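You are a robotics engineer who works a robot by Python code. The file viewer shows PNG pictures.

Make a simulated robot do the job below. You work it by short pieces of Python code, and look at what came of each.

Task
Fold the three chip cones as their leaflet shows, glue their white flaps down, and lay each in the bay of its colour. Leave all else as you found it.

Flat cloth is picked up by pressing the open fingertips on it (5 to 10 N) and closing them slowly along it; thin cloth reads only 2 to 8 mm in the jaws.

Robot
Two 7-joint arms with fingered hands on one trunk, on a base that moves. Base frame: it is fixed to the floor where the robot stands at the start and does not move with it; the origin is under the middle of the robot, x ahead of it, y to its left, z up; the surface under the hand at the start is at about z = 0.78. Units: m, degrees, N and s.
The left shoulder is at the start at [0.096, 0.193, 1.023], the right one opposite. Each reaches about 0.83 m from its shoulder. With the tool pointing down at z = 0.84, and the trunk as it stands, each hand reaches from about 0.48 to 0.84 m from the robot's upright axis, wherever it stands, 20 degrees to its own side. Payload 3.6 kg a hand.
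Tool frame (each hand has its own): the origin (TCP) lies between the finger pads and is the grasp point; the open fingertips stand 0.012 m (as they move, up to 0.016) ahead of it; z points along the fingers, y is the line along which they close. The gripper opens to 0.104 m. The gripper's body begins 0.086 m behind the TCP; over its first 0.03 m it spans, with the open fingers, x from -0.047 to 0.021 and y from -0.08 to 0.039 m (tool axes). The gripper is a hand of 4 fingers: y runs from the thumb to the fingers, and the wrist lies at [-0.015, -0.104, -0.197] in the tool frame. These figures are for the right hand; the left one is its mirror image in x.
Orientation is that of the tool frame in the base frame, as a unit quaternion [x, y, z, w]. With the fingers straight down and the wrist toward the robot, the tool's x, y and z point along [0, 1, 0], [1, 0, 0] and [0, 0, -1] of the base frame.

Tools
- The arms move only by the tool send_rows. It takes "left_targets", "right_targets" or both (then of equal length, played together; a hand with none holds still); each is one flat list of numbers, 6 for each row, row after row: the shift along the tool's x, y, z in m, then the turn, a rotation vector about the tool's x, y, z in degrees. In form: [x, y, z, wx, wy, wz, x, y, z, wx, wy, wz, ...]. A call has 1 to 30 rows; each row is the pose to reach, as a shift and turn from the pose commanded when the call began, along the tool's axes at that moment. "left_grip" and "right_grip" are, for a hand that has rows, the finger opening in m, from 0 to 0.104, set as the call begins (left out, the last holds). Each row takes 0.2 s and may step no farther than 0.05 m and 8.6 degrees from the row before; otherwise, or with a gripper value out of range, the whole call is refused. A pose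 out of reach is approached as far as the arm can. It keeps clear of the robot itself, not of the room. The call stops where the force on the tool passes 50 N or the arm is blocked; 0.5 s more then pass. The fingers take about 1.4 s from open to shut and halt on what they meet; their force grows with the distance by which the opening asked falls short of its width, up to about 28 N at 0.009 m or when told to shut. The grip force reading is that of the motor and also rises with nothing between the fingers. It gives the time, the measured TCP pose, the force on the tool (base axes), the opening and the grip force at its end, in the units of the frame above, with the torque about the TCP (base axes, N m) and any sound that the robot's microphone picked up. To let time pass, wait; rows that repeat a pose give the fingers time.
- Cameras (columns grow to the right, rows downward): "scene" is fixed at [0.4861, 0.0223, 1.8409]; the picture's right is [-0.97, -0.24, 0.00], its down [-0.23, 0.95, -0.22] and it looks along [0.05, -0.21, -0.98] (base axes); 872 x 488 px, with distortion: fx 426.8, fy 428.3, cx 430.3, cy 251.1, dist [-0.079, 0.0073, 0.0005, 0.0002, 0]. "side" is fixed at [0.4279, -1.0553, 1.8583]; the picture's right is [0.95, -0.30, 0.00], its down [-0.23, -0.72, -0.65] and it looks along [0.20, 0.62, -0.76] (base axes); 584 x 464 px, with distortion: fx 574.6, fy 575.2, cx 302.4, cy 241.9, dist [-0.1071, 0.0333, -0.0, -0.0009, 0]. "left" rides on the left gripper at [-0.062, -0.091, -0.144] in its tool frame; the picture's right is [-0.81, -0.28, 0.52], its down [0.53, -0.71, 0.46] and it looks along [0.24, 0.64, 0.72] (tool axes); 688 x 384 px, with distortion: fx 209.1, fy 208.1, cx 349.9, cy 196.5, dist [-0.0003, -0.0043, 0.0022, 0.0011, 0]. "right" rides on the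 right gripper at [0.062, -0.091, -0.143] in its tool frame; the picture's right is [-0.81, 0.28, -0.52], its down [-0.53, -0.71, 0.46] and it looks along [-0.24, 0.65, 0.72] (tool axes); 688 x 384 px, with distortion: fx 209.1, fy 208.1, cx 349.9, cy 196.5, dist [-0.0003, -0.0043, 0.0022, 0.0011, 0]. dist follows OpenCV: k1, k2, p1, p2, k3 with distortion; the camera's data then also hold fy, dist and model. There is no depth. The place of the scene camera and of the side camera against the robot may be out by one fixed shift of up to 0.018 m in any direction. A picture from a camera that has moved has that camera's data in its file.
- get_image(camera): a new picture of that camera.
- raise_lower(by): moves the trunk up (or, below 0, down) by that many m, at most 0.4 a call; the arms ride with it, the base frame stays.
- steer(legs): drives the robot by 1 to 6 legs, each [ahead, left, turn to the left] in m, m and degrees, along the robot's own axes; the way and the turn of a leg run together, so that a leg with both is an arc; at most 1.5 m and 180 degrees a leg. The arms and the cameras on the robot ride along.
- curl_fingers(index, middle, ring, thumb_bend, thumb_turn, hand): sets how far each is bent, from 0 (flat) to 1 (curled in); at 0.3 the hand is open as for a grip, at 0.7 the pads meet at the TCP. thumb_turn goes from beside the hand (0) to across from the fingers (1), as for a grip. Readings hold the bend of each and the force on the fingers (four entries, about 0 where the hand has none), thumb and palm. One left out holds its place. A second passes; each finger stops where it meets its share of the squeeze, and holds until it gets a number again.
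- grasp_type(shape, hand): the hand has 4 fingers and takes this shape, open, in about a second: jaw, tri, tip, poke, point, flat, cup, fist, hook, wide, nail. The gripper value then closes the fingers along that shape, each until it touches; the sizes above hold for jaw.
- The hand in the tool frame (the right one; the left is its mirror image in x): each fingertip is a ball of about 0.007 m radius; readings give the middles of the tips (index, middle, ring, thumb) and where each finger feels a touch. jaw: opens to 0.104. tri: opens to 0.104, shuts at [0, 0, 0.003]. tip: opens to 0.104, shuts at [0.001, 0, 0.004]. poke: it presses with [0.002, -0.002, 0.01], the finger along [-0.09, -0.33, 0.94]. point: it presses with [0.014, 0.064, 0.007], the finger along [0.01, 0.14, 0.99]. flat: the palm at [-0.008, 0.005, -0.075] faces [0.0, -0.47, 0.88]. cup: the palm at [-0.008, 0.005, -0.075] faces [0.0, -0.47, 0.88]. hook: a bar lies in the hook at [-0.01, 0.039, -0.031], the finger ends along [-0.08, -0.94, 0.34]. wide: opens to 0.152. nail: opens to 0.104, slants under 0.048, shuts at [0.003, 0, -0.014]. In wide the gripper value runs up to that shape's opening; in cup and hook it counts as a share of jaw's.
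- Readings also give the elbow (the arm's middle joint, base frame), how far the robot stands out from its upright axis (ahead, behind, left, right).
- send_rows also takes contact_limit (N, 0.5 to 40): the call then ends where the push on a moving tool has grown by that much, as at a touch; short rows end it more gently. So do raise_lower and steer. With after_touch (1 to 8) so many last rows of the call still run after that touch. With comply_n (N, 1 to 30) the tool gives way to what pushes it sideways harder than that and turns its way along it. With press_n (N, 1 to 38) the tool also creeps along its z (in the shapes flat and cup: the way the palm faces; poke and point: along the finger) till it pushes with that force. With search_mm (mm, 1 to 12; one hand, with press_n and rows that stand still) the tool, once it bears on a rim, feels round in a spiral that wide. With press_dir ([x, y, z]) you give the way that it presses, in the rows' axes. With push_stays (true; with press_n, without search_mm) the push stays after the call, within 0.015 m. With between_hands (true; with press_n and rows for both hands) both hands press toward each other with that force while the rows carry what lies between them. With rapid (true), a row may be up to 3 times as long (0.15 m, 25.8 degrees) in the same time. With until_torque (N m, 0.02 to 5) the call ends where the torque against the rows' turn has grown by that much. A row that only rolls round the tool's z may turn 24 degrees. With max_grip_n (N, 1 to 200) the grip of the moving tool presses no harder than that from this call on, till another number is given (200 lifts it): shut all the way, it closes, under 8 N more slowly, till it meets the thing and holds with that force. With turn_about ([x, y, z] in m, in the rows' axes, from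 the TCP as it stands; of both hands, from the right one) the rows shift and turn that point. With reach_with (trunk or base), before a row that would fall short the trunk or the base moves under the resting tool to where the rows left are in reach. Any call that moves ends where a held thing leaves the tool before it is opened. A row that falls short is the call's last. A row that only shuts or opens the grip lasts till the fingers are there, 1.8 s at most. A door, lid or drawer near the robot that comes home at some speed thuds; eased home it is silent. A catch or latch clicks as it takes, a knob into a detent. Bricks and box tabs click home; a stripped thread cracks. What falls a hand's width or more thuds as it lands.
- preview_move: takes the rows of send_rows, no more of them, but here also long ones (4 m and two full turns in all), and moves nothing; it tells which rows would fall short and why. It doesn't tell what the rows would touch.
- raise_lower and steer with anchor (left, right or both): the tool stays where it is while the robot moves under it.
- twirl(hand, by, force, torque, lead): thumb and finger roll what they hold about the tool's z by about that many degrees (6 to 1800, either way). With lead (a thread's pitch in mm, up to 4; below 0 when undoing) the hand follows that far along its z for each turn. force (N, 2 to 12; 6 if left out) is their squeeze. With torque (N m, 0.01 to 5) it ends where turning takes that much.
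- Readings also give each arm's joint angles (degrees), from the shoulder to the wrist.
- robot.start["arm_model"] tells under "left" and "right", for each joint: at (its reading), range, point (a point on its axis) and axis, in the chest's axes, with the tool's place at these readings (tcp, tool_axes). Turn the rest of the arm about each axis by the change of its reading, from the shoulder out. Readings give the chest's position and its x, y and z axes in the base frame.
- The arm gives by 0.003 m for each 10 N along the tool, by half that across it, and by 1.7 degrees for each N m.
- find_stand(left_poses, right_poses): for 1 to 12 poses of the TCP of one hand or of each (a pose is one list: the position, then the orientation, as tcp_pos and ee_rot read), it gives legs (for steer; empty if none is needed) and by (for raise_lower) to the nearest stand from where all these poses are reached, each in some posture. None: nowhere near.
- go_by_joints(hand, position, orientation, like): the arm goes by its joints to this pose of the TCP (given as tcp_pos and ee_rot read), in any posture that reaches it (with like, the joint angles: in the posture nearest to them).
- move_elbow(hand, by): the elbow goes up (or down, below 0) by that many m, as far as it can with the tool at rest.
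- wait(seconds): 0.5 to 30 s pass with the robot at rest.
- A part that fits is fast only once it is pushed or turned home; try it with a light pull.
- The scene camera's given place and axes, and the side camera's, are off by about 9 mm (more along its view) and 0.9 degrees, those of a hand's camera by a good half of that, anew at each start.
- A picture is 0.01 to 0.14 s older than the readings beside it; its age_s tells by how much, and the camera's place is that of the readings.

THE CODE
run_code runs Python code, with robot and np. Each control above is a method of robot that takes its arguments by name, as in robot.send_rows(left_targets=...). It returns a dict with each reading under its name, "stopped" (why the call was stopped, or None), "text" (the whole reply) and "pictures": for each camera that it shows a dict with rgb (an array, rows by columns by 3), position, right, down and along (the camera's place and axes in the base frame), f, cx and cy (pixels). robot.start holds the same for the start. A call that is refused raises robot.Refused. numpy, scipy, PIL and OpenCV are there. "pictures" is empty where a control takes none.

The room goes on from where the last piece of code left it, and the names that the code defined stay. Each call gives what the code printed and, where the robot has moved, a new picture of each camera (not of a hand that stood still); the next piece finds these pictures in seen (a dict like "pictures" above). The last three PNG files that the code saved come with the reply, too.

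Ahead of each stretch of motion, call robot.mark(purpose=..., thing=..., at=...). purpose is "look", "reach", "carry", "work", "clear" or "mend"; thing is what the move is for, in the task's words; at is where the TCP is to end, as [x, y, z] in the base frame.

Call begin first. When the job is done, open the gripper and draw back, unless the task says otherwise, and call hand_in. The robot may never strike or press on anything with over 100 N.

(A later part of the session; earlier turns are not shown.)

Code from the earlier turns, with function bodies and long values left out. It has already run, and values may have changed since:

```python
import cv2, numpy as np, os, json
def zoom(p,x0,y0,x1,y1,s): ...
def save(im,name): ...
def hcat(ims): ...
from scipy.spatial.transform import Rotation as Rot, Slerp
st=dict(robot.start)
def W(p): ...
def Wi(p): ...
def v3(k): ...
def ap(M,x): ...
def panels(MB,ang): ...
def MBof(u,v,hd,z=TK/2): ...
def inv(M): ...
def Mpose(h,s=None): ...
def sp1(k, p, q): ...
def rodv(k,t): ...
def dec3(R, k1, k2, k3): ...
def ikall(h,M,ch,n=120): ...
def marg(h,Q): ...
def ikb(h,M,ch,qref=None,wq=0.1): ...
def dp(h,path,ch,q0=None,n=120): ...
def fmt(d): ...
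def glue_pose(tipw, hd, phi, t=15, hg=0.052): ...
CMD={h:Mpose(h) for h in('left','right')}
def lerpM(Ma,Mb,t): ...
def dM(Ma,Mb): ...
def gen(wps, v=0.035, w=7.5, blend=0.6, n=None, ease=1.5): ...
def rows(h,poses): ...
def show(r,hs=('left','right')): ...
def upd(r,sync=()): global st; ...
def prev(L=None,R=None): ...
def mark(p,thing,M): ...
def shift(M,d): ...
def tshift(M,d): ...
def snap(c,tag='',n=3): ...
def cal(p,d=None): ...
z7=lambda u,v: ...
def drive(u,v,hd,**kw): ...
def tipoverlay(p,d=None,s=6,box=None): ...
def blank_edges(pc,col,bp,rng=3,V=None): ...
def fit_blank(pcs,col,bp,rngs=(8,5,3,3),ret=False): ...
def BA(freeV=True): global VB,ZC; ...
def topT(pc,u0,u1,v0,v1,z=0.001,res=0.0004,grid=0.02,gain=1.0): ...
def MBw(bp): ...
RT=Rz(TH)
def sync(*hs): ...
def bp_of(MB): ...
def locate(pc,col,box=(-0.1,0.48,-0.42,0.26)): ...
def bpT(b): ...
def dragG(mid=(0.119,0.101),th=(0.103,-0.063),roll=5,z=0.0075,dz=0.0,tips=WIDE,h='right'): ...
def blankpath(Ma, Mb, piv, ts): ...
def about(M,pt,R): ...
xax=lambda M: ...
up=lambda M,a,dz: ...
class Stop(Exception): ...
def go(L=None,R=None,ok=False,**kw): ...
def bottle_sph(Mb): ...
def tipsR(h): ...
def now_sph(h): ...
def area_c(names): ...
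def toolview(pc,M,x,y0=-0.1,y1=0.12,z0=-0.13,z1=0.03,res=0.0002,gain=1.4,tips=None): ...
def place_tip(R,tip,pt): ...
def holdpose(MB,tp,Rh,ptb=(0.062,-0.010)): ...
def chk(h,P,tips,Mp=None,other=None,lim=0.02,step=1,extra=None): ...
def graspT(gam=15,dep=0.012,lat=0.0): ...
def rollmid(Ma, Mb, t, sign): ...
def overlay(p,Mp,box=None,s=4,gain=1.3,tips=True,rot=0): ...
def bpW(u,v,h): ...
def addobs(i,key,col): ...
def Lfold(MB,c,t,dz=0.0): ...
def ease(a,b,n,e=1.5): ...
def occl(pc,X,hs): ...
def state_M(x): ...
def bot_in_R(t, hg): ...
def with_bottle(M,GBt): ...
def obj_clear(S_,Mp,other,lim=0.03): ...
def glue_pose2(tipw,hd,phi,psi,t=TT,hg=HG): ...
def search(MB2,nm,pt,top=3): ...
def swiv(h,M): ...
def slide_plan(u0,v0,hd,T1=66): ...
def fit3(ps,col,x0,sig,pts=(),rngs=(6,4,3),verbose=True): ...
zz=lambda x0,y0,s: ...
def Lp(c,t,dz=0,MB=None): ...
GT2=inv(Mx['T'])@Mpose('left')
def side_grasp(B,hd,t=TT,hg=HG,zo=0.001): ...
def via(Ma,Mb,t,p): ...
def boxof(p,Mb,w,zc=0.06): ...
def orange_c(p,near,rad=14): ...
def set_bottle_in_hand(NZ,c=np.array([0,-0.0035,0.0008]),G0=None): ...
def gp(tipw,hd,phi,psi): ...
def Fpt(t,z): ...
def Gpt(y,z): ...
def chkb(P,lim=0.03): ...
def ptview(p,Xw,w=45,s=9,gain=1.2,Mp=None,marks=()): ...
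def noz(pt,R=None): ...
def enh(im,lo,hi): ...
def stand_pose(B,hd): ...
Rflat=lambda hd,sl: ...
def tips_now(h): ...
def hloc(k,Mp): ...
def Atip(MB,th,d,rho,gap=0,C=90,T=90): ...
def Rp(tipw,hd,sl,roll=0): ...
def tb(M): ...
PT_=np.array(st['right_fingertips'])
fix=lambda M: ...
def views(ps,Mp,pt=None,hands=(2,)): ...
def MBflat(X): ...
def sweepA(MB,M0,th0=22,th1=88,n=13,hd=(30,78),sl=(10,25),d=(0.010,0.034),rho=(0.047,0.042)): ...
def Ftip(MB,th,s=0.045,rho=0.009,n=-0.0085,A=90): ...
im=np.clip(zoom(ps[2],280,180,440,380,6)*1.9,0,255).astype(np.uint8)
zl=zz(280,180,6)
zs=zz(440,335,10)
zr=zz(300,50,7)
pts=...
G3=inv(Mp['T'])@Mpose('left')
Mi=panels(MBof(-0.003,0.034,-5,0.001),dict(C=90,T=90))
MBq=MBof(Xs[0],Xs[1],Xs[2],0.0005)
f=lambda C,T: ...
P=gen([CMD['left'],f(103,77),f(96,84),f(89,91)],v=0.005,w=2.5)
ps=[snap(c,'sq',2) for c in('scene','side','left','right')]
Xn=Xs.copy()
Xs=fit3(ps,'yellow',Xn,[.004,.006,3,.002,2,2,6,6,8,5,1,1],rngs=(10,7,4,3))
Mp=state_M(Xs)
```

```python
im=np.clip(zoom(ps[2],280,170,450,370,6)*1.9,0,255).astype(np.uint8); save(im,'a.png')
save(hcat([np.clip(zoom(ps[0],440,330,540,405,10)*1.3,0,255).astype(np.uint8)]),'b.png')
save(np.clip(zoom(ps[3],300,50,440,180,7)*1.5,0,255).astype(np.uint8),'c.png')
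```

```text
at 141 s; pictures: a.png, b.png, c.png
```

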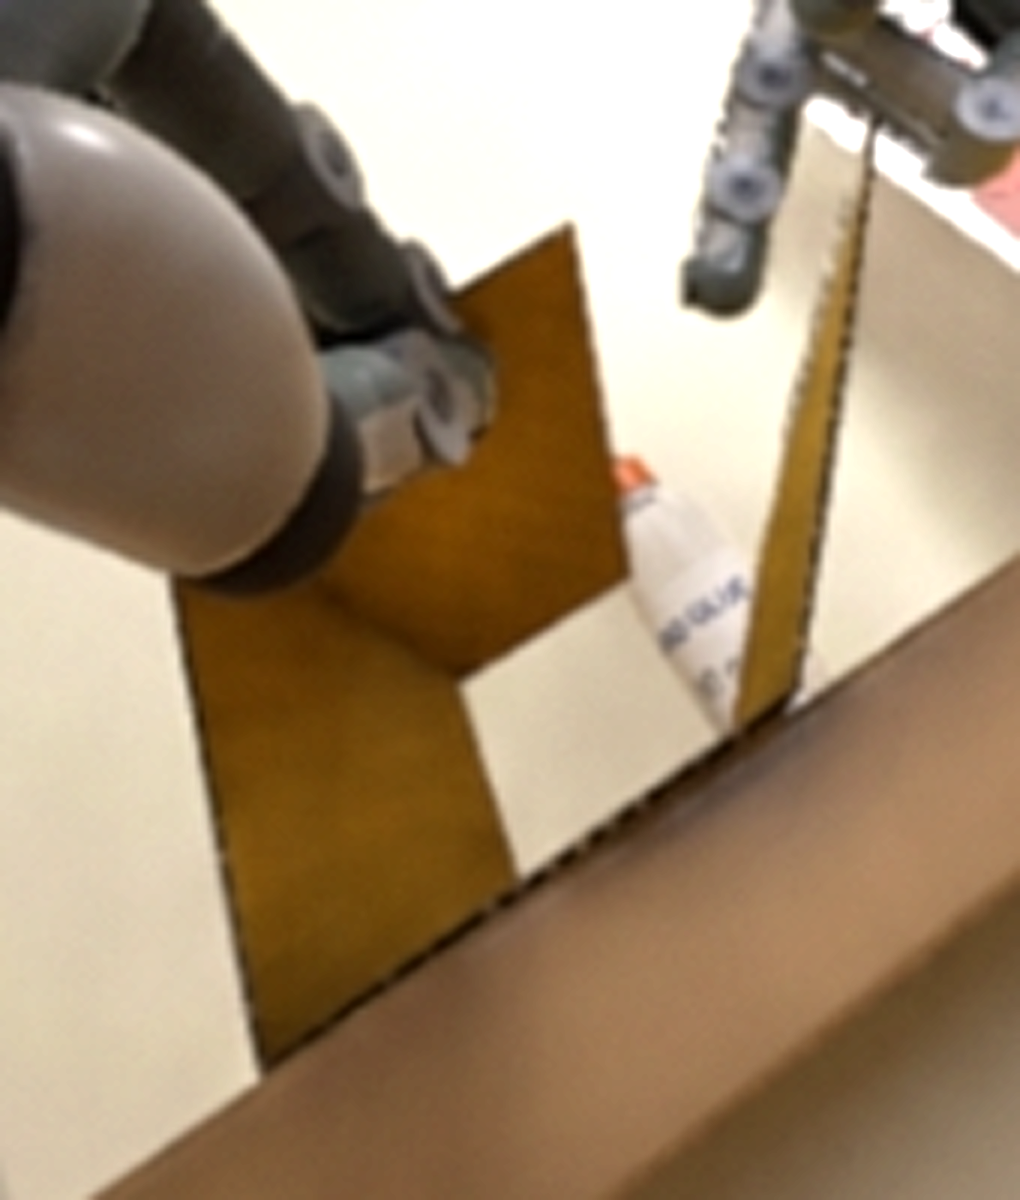

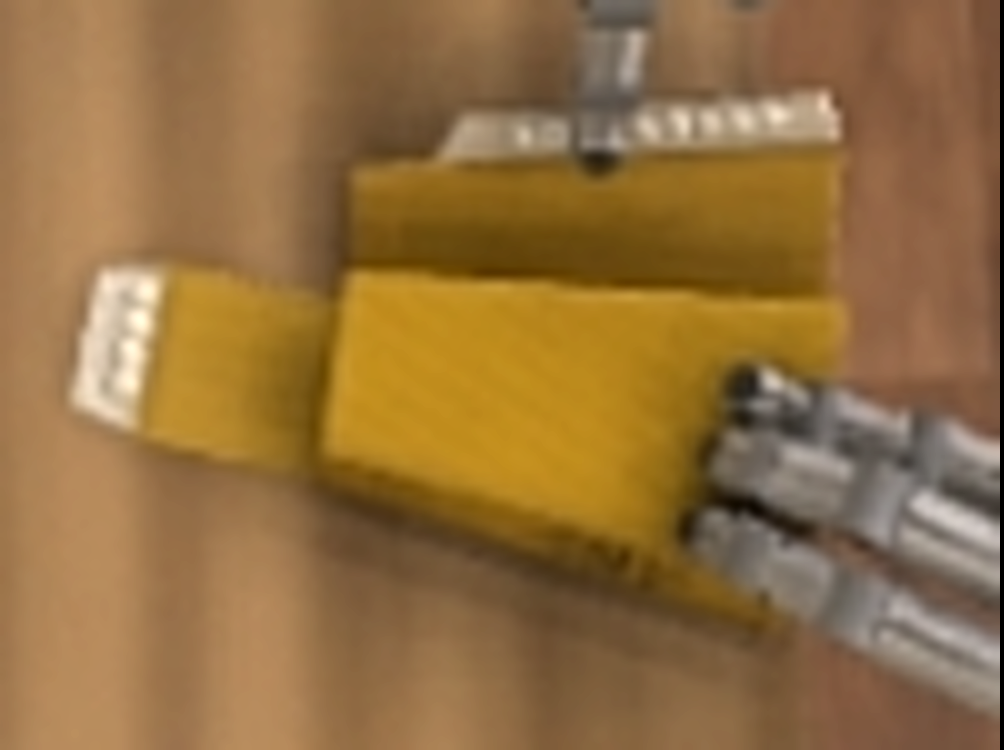

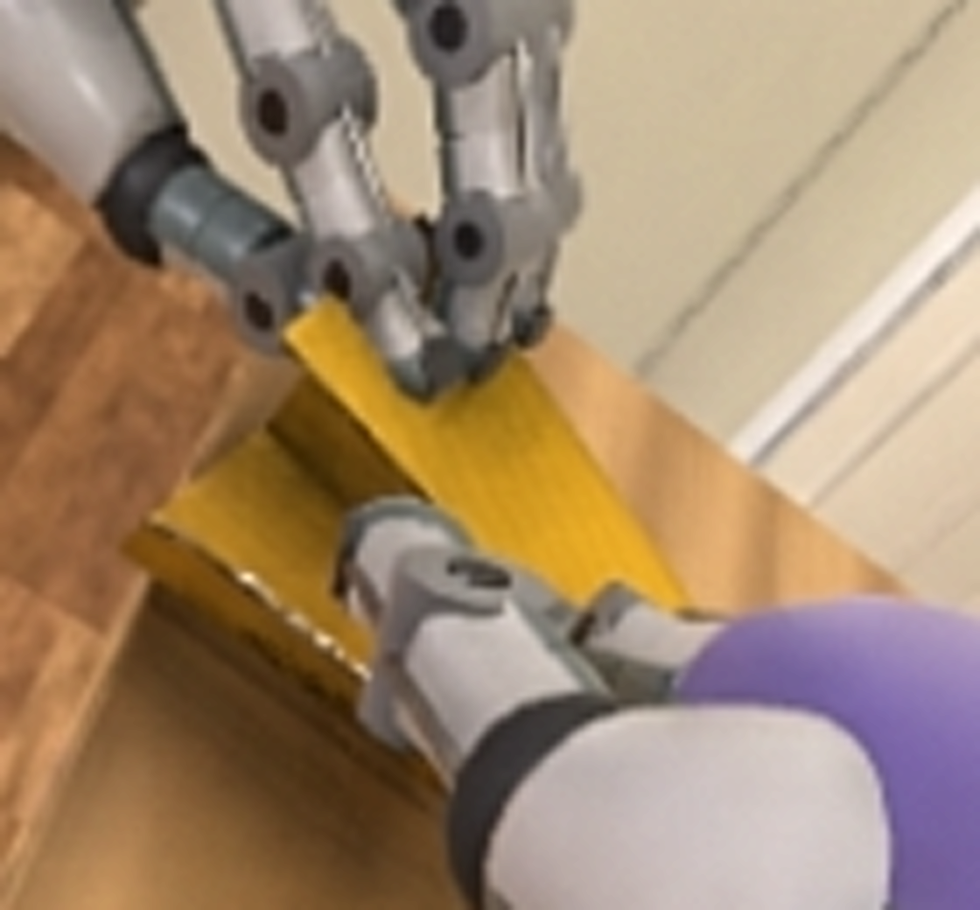

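```python
zl=zz(280,170,6); zs=zz(440,330,10); zr=zz(300,50,7)
pts=[(2,'B','M2',zl(263,1072)),(2,'B','M1',zl(797,690)),(2,'C','N3',zl(458,682)),(2,'T','N4',zl(628,578)),(2,'T','M4',zl(572,222)),(2,'F','F0',zl(875,120)),
 (0,'T','N4',zs(348,272)),(0,'T','N3',zs(320,458)),(0,'T','M4',zs(846,303)),(0,'G','G1',zs(100,268)),(0,'G','G2',zs(70,405)),(0,'B','M2',zs(785,645)),(0,'F','F0',zs(830,90)),(0,'A','N0',zs(352,168)),
 (3,'B','M1',zr(122,550)),(3,'T','M4',zr(283,335)),(3,'B','M2',zr(265,425))]
Xs=fit3(ps,'yellow',Xs,[.01,.01,5,.01,5,5,10,10,20,3,3,3],pts=pts,rngs=(3,)); Mp=state_M(Xs)
views(ps,Mp,hands=(2,))
def corners(Mp):
  for k,vs in(('B',['M1','M2','N1','N2']),('T',['M3','M4','N3','N4']),('A',['M0','N0']),('F',['F0','F1']),('G',['G1','G2'])):
    print(k,{v:(Wi(ap(Mp[k],v3(v)))*1e3).round(1).tolist() for v in vs})
corners(Mp); G4=inv(Mp['T'])@Mpose('left'); print(G4); print(st['left_fingertips'])
```

```text
fit n 257 u,v,z mm [-2.4 66.7  1.3] hd,pitch,roll [-13.6   0.3  -0.1] {'C': 101.7, 'T': 79.2, 'A': 42.7, 'F': -1.3, 'E': 0.2, 'G': 0.0}
box (np.int64(436), np.int64(313), np.int64(556), np.int64(433))
box (np.int64(83), np.int64(141), np.int64(203), np.int64(261))
B {'M1': [-9.8, 34.6, 1.3], 'M2': [5.9, 98.9, 1.2], 'N1': [103.7, 19.0, 0.6], 'N2': [113.3, 59.7, 0.6]}
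T {'M3': [8.0, 84.2, 65.1], 'M4': [-5.5, 20.7, 62.7], 'N3': [114.5, 50.2, 42.2], 'N4': [106.2, 10.1, 40.6]}
A {'M0': [-9.4, -16.3, 47.7], 'N0': [103.7, -13.8, 30.5]}
F {'F0': [-4.3, -27.0, 56.3], 'F1': [78.6, -25.4, 44.0]}
G {'G1': [164.4, 9.8, 0.5], 'G2': [171.6, 39.8, 0.4]}
[[-0.131   0.039   0.9906  0.0424]
 [-0.9736  0.1832 -0.136   0.1229]
 [-0.1868 -0.9823  0.014   0.0026]
 [ 0.      0.      0.      1.    ]]
[[-0.0046, 0.0054, 0.0049], [0.0102, 0.0053, 0.0029], [0.0266, 0.0035, 0.0001], [-0.0037, 0.0002, -0.0007]]
at 141 s; pictures: a.png, b.png
```

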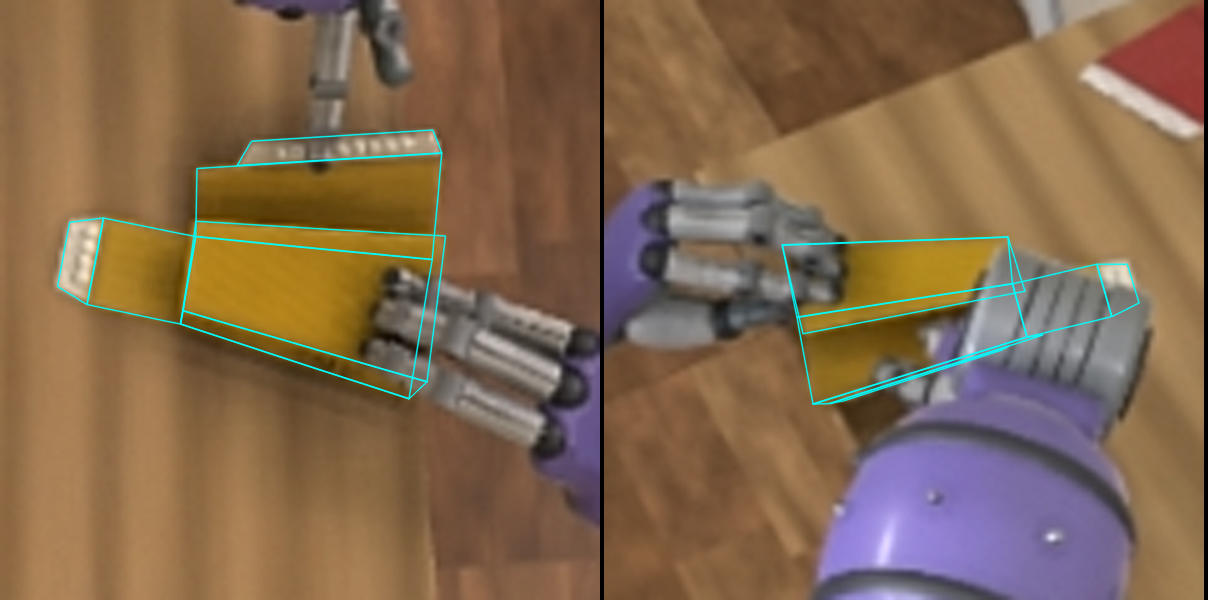

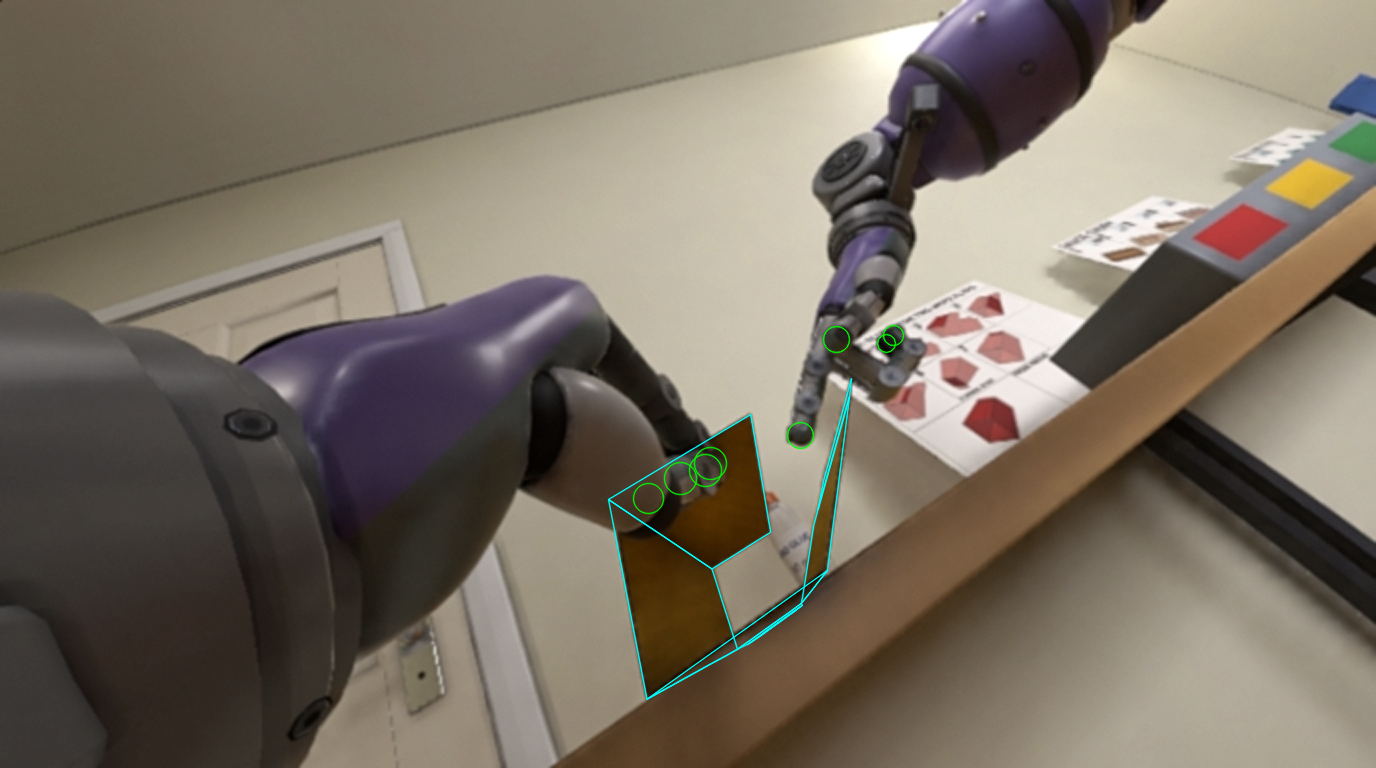

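```python
sync()
MBq=state_M(Xs)['B']
f=lambda C,T: panels(MBq,dict(C=C,T=T))['T']@G4
Lend=f(89,91.5); Lend=shift(Lend,[0,0,-0.001])
def Ftip(MB,A,th,s=0.045,rho=0.009,n=-0.0085,C=90,T=90): return hloc('F',panels(MB,dict(C=C,T=T,A=A,F=th)))(s,rho,n)
tipA=Ftip(MBq,43,0,rho=0.004,n=-0.0125); print(Wi(tipA)*1e3)
MR1=Rp(W([0.048,-0.043,0.060]),82,25); MR2=Rp(W([0.047,-0.041,0.038]),80,22); MR3=Rp(tipA,80,22)
PR=gen([CMD['right'],MR1,MR2,MR3],v=0.011,w=3); n=len(PR)
PL=gen([CMD['left'],Lend],n=n)
print([tb(M).tolist() for M in PL]); print([ (Wi(ap(M,PT_[0]))*1e3).round(1).tolist() for M in PR])
chk('right',PR,tipsR('right'),Mp=Mp,other=now_sph('left')); chk('left',PL,tipsR('left')); prev(L=PL,R=PR);
```

```text
[ 34.3916 -26.481   34.7007]
[[15.2, 48.0, 58.2], [15.6, 49.7, 58.3], [16.0, 51.5, 58.4], [16.5, 53.2, 58.5], [16.9, 54.9, 58.5], [17.3, 56.6, 58.6], [17.7, 58.3, 58.7], [18.2, 60.0, 58.8], [18.3, 60.6, 58.8]]
[[49.2, -21.6, 64.4], [48.7, -30.7, 62.5], [48.2, -38.0, 59.6], [47.8, -41.6, 54.6], [47.4, -41.8, 47.5], [46.3, -40.2, 40.8], [42.4, -35.7, 37.0], [36.4, -28.8, 35.2], [34.4, -26.5, 34.7]]
right 9 rows margin 46 maxstep 2 (array([115.,  30., -70.,  73.,  99., -69., -38.]), array([106.,  35., -67.,  83.,  94., -61., -34.]))
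    A:6(idx7@8) F:5(idx6@8)
left 9 rows margin 6 maxstep 16 (array([  85.,   56.,  -79.,   99., -113.,  -44.,  165.]), array([ 122.,   51., -131.,   95.,  -94.,  -68.,  166.]))
    
preview: every row is in reach
left fingertips at the last pose, as now bent (base frame): [[0.316, 0.058, 0.842], [0.318, 0.073, 0.845], [0.32, 0.09, 0.846], [0.309, 0.062, 0.839]]
right fingertips at the last pose, as now bent (base frame): [[0.35, -0.016, 0.814], [0.382, -0.119, 0.837], [0.397, -0.121, 0.841], [0.325, -0.06, 0.835]]
at 141 s; pictures: scene, side
```

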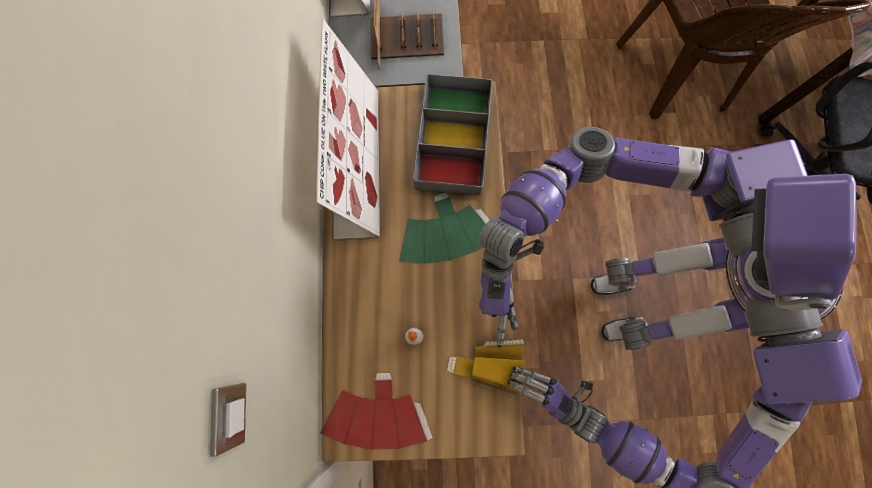

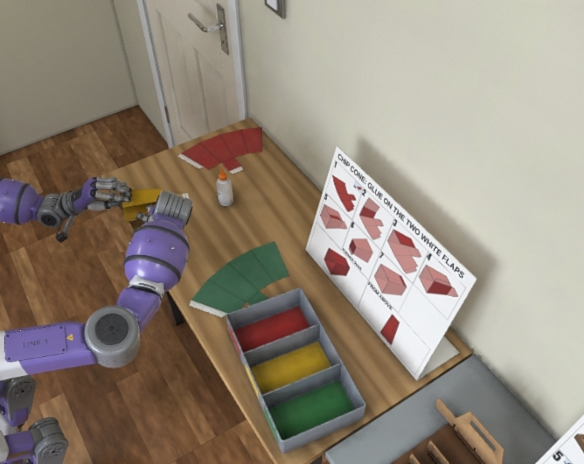

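```python
mark('mend','yellow chip cone: square it and reach under its side',PR[-1])
r=go(L=PL,R=PR)
ps=[snap(c,'sq2',2) for c in('scene','side','left','right')]
Xn=Xs.copy(); Xn[6:8]=[92,89]
Xs=fit3(ps,'yellow',Xn,[.003,.006,3,.001,1,1,6,6,4,3,1,1],rngs=(8,6,4,3)); Mp=state_M(Xs)
views(ps,Mp,hands=(2,)); corners(Mp)
```

```text
t 143.4 stopped: None
 left: uvz [19.2 62.  59.6] err [0.9 1.4 0.8] 0.4deg F [1.5 0.6 2.8] open 0.0 grip 17.8 ff [11.6, 3.9, 1.7, 0.1, 15.0, 0.0] q [90, 57, -85, 95, -115, -48, 173] el [-376.  325.  127.]
 right: uvz [  31.8 -120.8   -0.1] err [ 1.1 -0.5  0.2] 0.2deg F [-0.5 -0.5  0.5] open 0.0393 grip 0.0 ff [0.1, 0.0, 0.0, 0.1, 0.0, 0.0] q [108, 36, -70, 82, 97, -59, -35] el [-178. -450.  163.]
  left_touch: [[-0.0065, 0.004, 0.0045], [0.0108, 0.0008, 0.0044], [0.0263, -0.0019, 0.0015], [-0.0047, 0.0015, -0.0007]] | left joints allow a turn about the tool's z of: [110.0, -210.0] | right joints allow a turn about the tool's z of: [210.0, -70.0]
fit n 340 u,v,z mm [-2.4 68.2  0.8] hd,pitch,roll [-14.    0.1  -0.6] {'C': 90.5, 'T': 91.1, 'A': 42.6, 'F': -2.6, 'E': 0.3, 'G': 0.0}
box (np.int64(436), np.int64(314), np.int64(556), np.int64(434))
box (np.int64(83), np.int64(141), np.int64(203), np.int64(261))
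B {'M1': [-10.1, 36.2, 1.1], 'M2': [6.2, 100.4, 0.5], 'N1': [103.3, 19.8, 0.7], 'N2': [113.2, 60.5, 0.3]}
T {'M3': [12.5, 98.2, 65.7], 'M4': [-4.0, 35.4, 63.2], 'N3': [117.2, 59.1, 42.8], 'N4': [107.0, 19.4, 41.2]}
A {'M0': [-10.0, -14.3, 47.9], 'N0': [103.1, -12.7, 30.9]}
F {'F0': [-5.1, -25.2, 56.5], 'F1': [77.9, -24.3, 44.2]}
G {'G1': [163.9, 10.2, 0.8], 'G2': [171.4, 40.2, 0.5]}
at 143 s; pictures: scene, right, left, side, a.png, b.png
```

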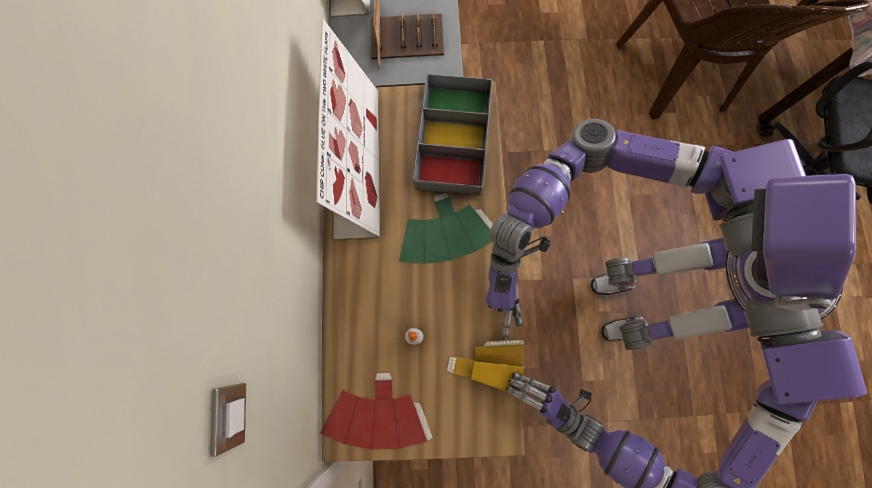

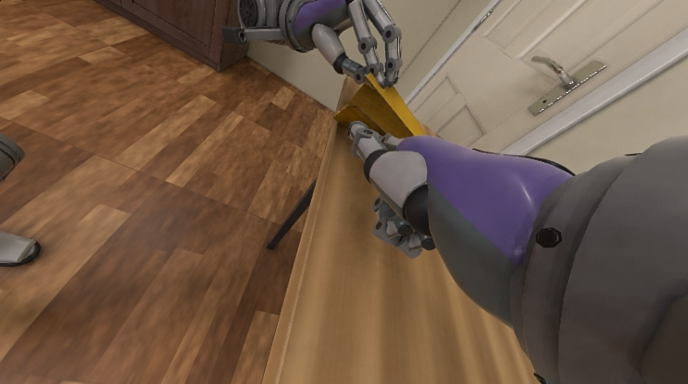

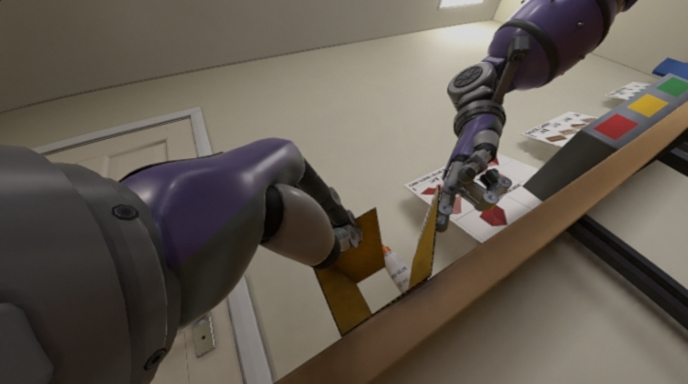

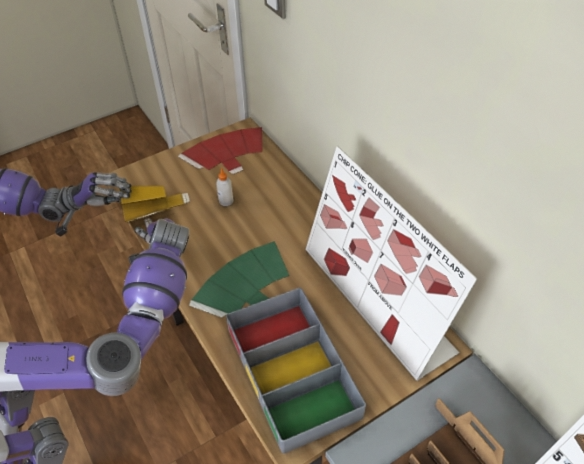

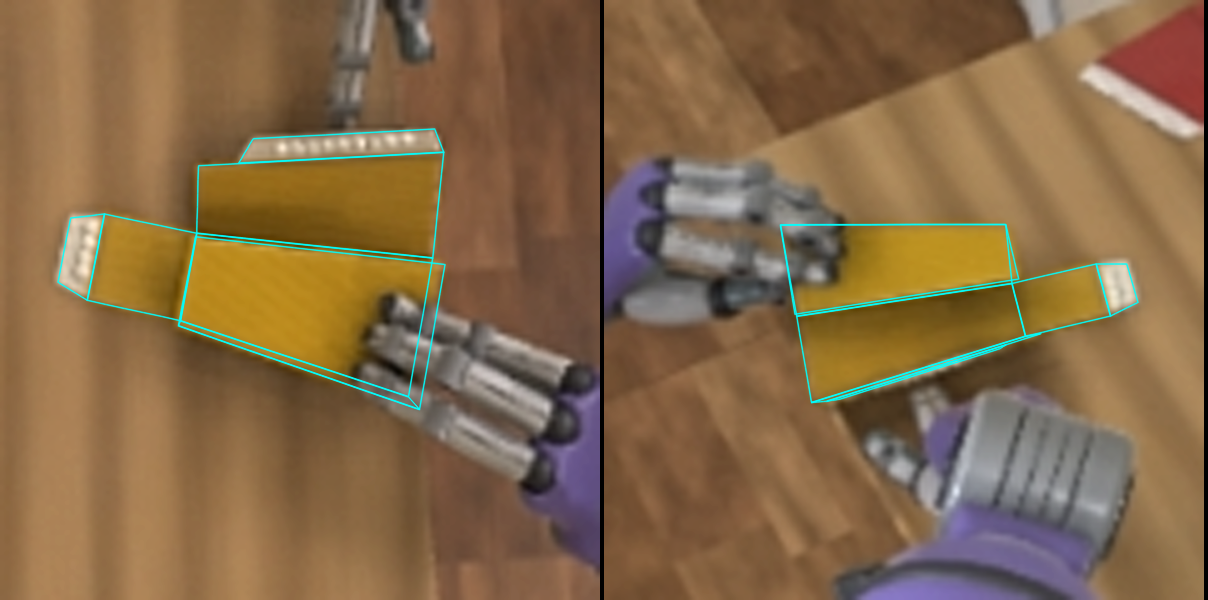

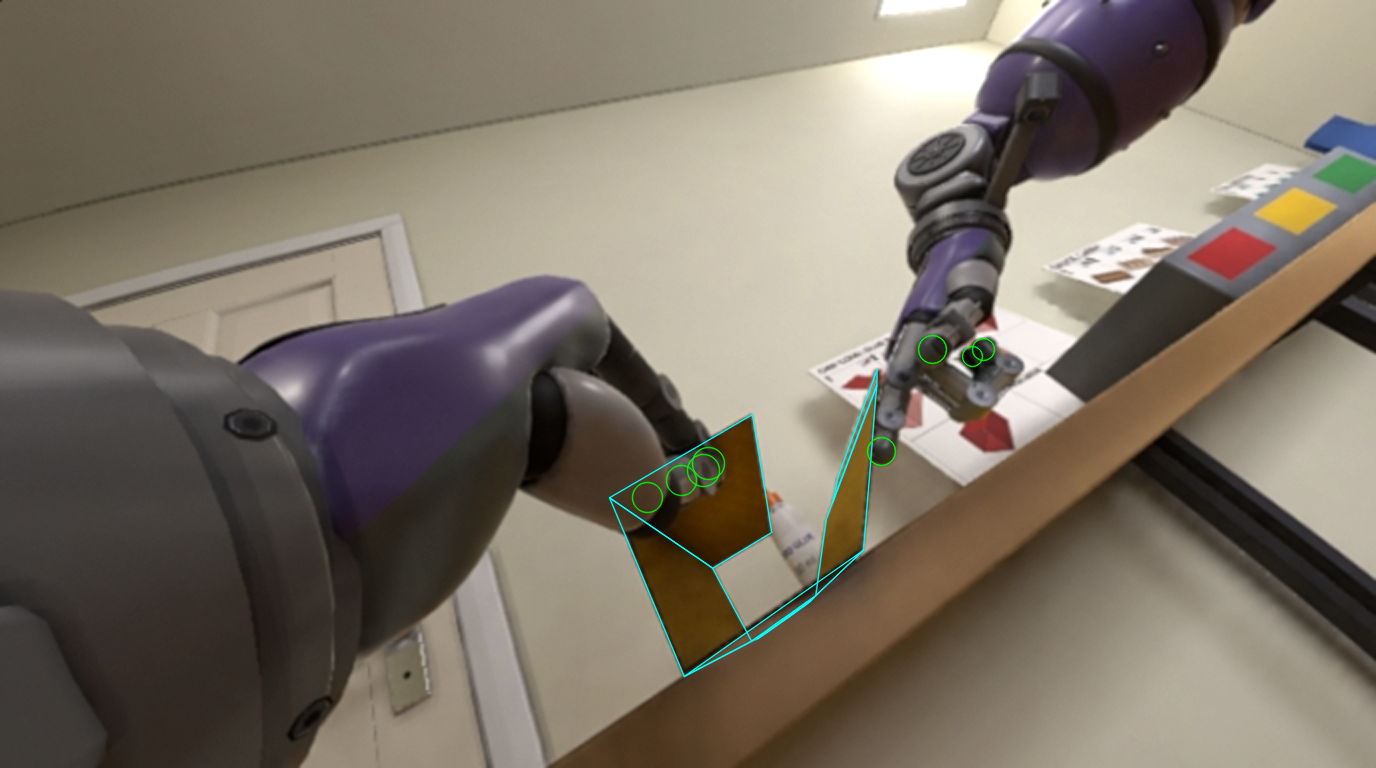

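```python
sync('right'); MBq=MBflat(Xs)
def FP(A,th,rho,n,sl,hd=76,s=0.045,MB=None): return Rp(Ftip(MBq if MB is None else MB,A,th,s=s,rho=rho,n=n),hd,sl)
wp=[CMD['right'],FP(52,0,0.006,-0.0105,21,79),FP(65,0,0.008,-0.010,20,78),FP(78,3,0.010,-0.0095,19,77),FP(89,8,0.011,-0.0093,19),FP(90,40,0.010,-0.0088,24)]
P=gen(wp,v=0.008,w=3)
print([ (Wi(ap(M,PT_[0]))*1e3).round(1).tolist() for M in P])
chk('right',P,tipsR('right'),other=now_sph('left'))
mark('work','yellow chip cone: fold side and long flap',P[-1])
r=go(R=P)
print((Wi(ap(Mpose('right'),st['right_fingertips']))*1e3).round(1)[0], st['left_finger forces'],st['left_wrist_force'])
ps=[snap(c,'F40',2) for c in('scene','side','left','right')]
Xn=Xs.copy(); Xn[8:10]=[89,38]
Xs=fit3(ps,'yellow',Xn,[.003,.004,2,.002,1,3,5,5,5,12,1,1],rngs=(6,4,3)); Mp=state_M(Xs)
views(ps,Mp,hands=()); corners(Mp)
def lz(p,Mp=None): return np.clip(zoom(p,280,170,450,370,5)*1.9,0,255).astype(np.uint8) if Mp is None else overlay(p,Mp,(280,170,450,370),5,1.9)
save(hcat([lz(ps[2]),lz(ps[2],Mp)]),'b.png'); save(np.clip(zoom(ps[3],300,50,440,180,7)*1.5,0,255).astype(np.uint8),'c.png')
```

```text
[[35.4, -25.5, 37.2], [35.1, -20.6, 43.3], [35.5, -15.5, 49.3], [36.5, -10.1, 54.9], [37.5, -4.3, 59.9], [38.7, 2.0, 64.2], [39.9, 8.7, 67.6], [41.1, 15.6, 70.2], [42.1, 21.7, 71.9], [43.0, 26.6, 72.7], [43.2, 28.2, 72.9]]
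right 11 rows margin 52 maxstep 3 (array([108.,  36., -71.,  83.,  97., -59., -34.]), array([117.,  29., -76.,  81.,  94., -59., -21.]))
    
t 146.0 stopped: None
 right: uvz [ 31.1 -67.2  39.6] err [-1.5 -0.9 -1.6] 0.3deg F [ 0.1 -2.6  0.6] open 0.0398 grip 1.2 ff [2.5, 0.0, 0.0, 0.0, 0.0, 0.0] q [115, 28, -73, 82, 91, -60, -21] el [-156. -412.  187.]
  left_touch: [[-0.0057, 0.0042, 0.0051], [0.0095, 0.001, 0.0014], [0.0256, -0.0026, -0.0002], [-0.0028, 0.0019, -0.0015]] | right_touch: [[0.0153, 0.1036, -0.0224], -, -, -] | right joints allow a turn about the tool's z of: [170.0, -60.0]
[43.3 25.6 69.3] [11.4, 4.1, 1.1, 0.0, 16.1, 0.0] [0.2, 2.0, 1.1]
fit n 123 u,v,z mm [-2.3 68.5  1.8] hd,pitch,roll [-11.7   0.   -1.7] {'C': 87.8, 'T': 91.7, 'A': 83.1, 'F': 39.6, 'E': 0.4, 'G': 0.1}
box (np.int64(436), np.int64(315), np.int64(556), np.int64(435))
box (np.int64(83), np.int64(140), np.int64(203), np.int64(260))
B {'M1': [-8.6, 36.2, 2.8], 'M2': [4.9, 101.0, 0.8], 'N1': [105.3, 24.4, 2.4], 'N2': [113.6, 65.5, 1.1]}
T {'M3': [12.4, 103.2, 66.0], 'M4': [-1.7, 39.8, 67.1], 'N3': [118.3, 67.0, 43.6], 'N4': [109.6, 26.9, 44.2]}
A {'M0': [-2.0, 29.2, 70.9], 'N0': [109.3, 19.9, 46.3]}
F {'F0': [4.6, 36.7, 81.7], 'F1': [86.3, 30.1, 63.9]}
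G {'G1': [166.3, 17.3, 2.6], 'G2': [172.6, 47.6, 1.7]}
at 146 s; pictures: scene, right, side, a.png, b.png, c.png
```

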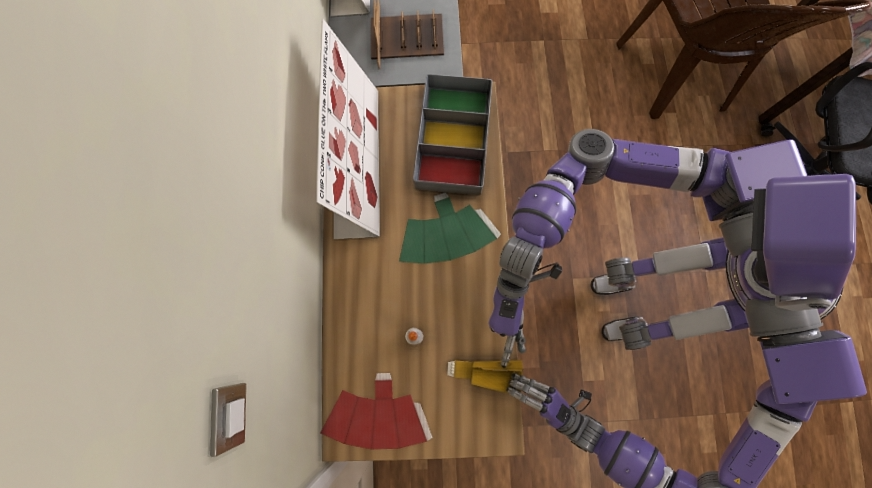

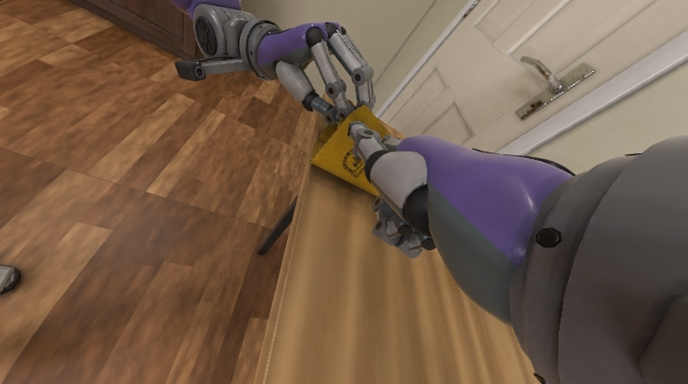

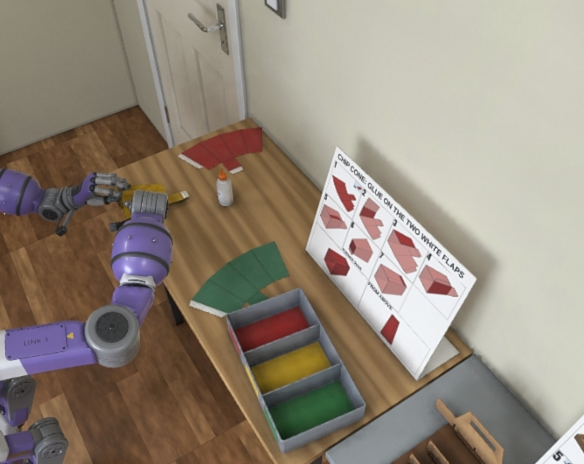

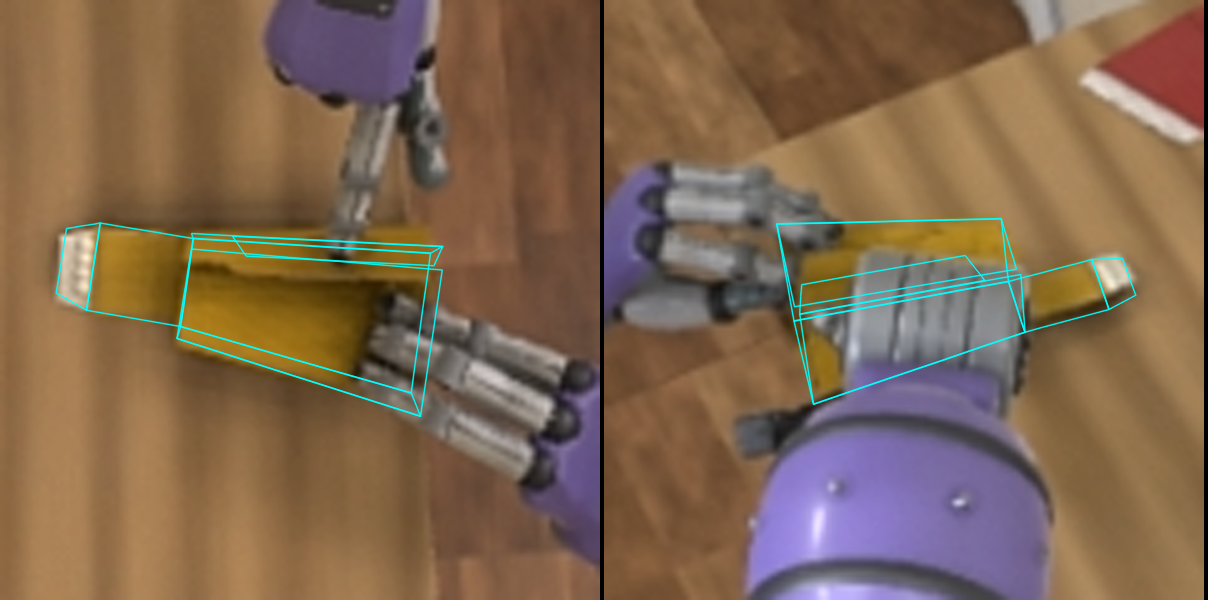

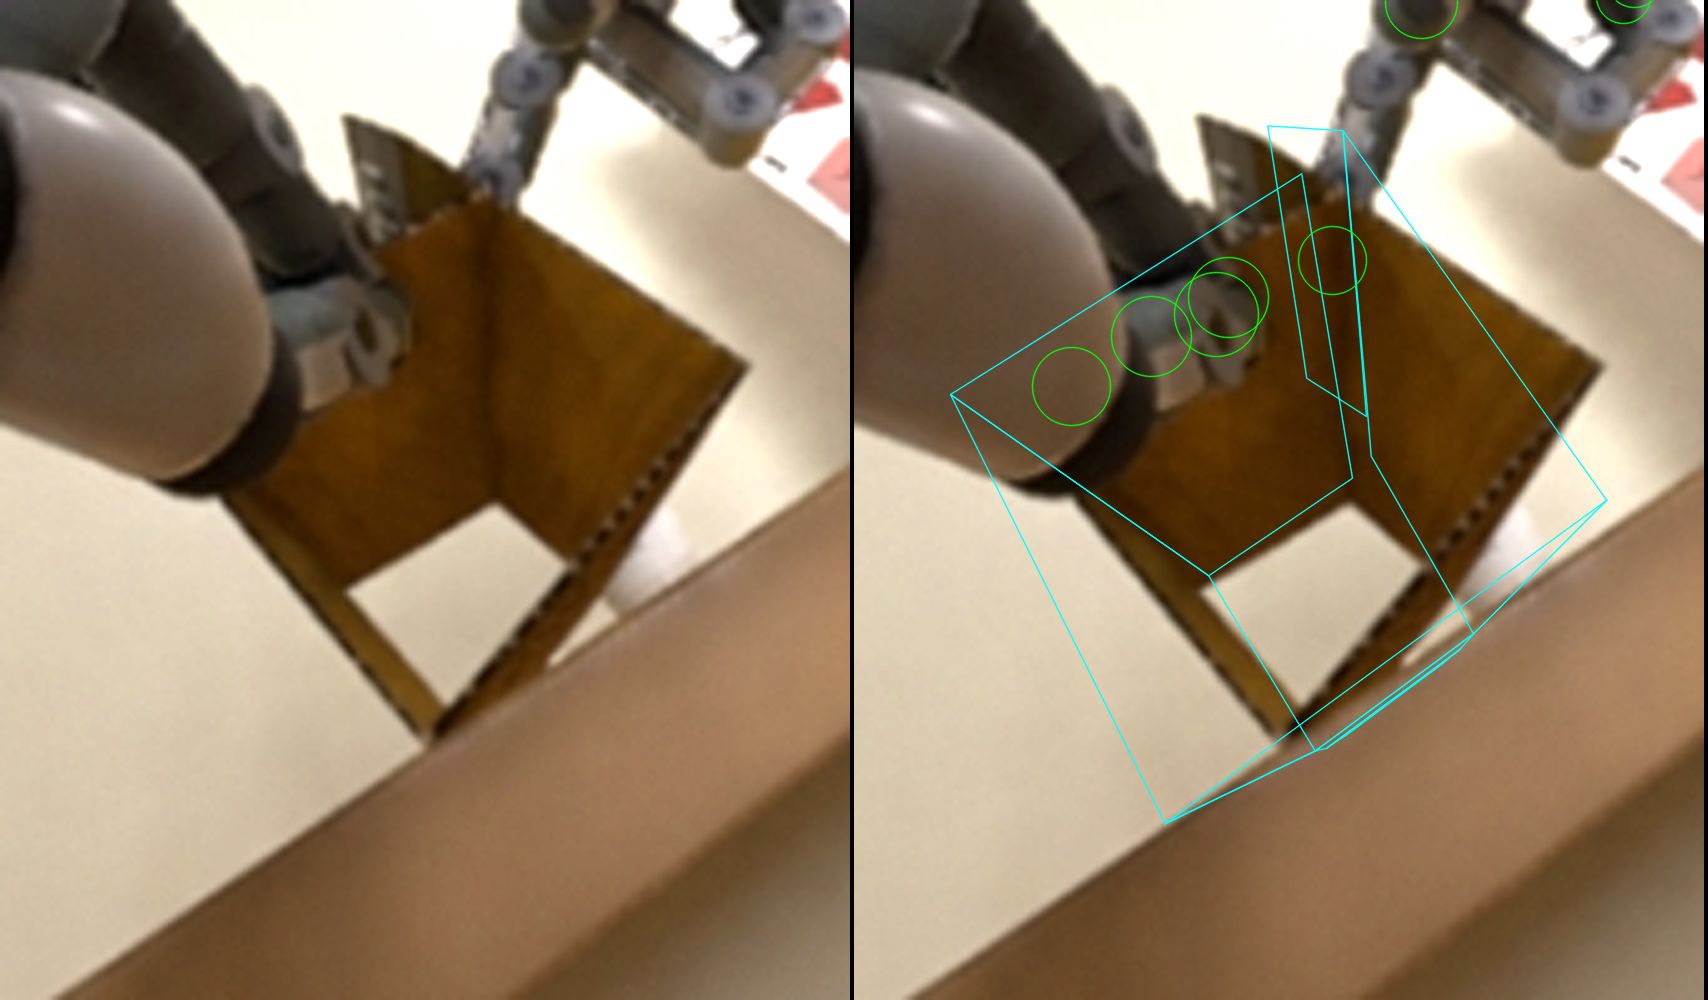

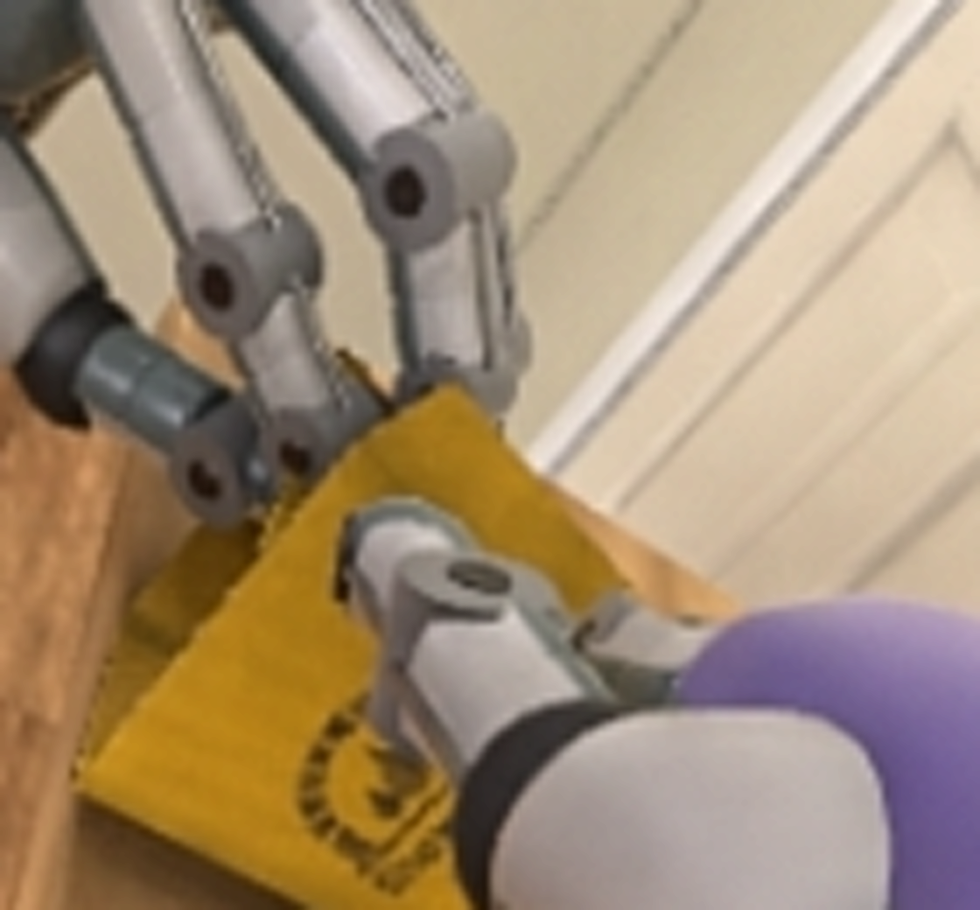

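```python
zl=zz(280,170,5); zr=zz(300,50,7)
pts=[(2,'B','M2',zl(432,735)),(2,'B','M1',zl(748,365)),(2,'C','N3',zl(346,592)),(2,'T','N4',zl(497,503)),(2,'T','M4',zl(487,195)),(2,'F','F0',zl(343,116)),
 (3,'B','M1',zr(80,782)),(3,'F','F0',zr(455,385))]
Xn=Xs.copy(); Xn[1]=0.05; Xn[3]=0.012; Xn[5]=-20; Xn[6:10]=[90,110,95,5]
Xs=fit3(ps,'yellow',Xn,[.004,.02,5,.02,5,20,20,20,20,20,3,3],pts=pts,rngs=(5,3)); Mp=state_M(Xs)
views(ps,Mp,hands=()); corners(Mp)
save(hcat([lz(ps[2]),lz(ps[2],Mp)]),'b.png'); save(overlay(ps[3],Mp,(280,50,440,210),6,1.5),'c.png')
```

```text
fit n 208 u,v,z mm [-3.8 53.4  8.9] hd,pitch,roll [ -5.9   1.9 -13.7] {'C': 89.7, 'T': 105.6, 'A': 92.6, 'F': -1.2, 'E': 1.5, 'G': 0.2}
box (np.int64(436), np.int64(313), np.int64(556), np.int64(433))
box (np.int64(83), np.int64(140), np.int64(203), np.int64(260))
B {'M1': [-6.5, 21.5, 16.7], 'M2': [-0.2, 85.5, 1.0], 'N1': [107.9, 21.0, 10.1], 'N2': [111.5, 61.6, 0.2]}
T {'M3': [10.0, 99.6, 64.3], 'M4': [-0.5, 35.6, 61.5], 'N3': [118.0, 70.8, 41.4], 'N4': [111.6, 30.3, 39.7]}
A {'M0': [4.5, 40.3, 82.0], 'N0': [114.7, 33.2, 52.2]}
F {'F0': [11.6, 43.7, 94.4], 'F1': [92.5, 38.5, 72.8]}
G {'G1': [169.3, 20.4, 8.4], 'G2': [172.1, 50.3, 1.1]}
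at 146 s; pictures: a.png, b.png, c.png
```

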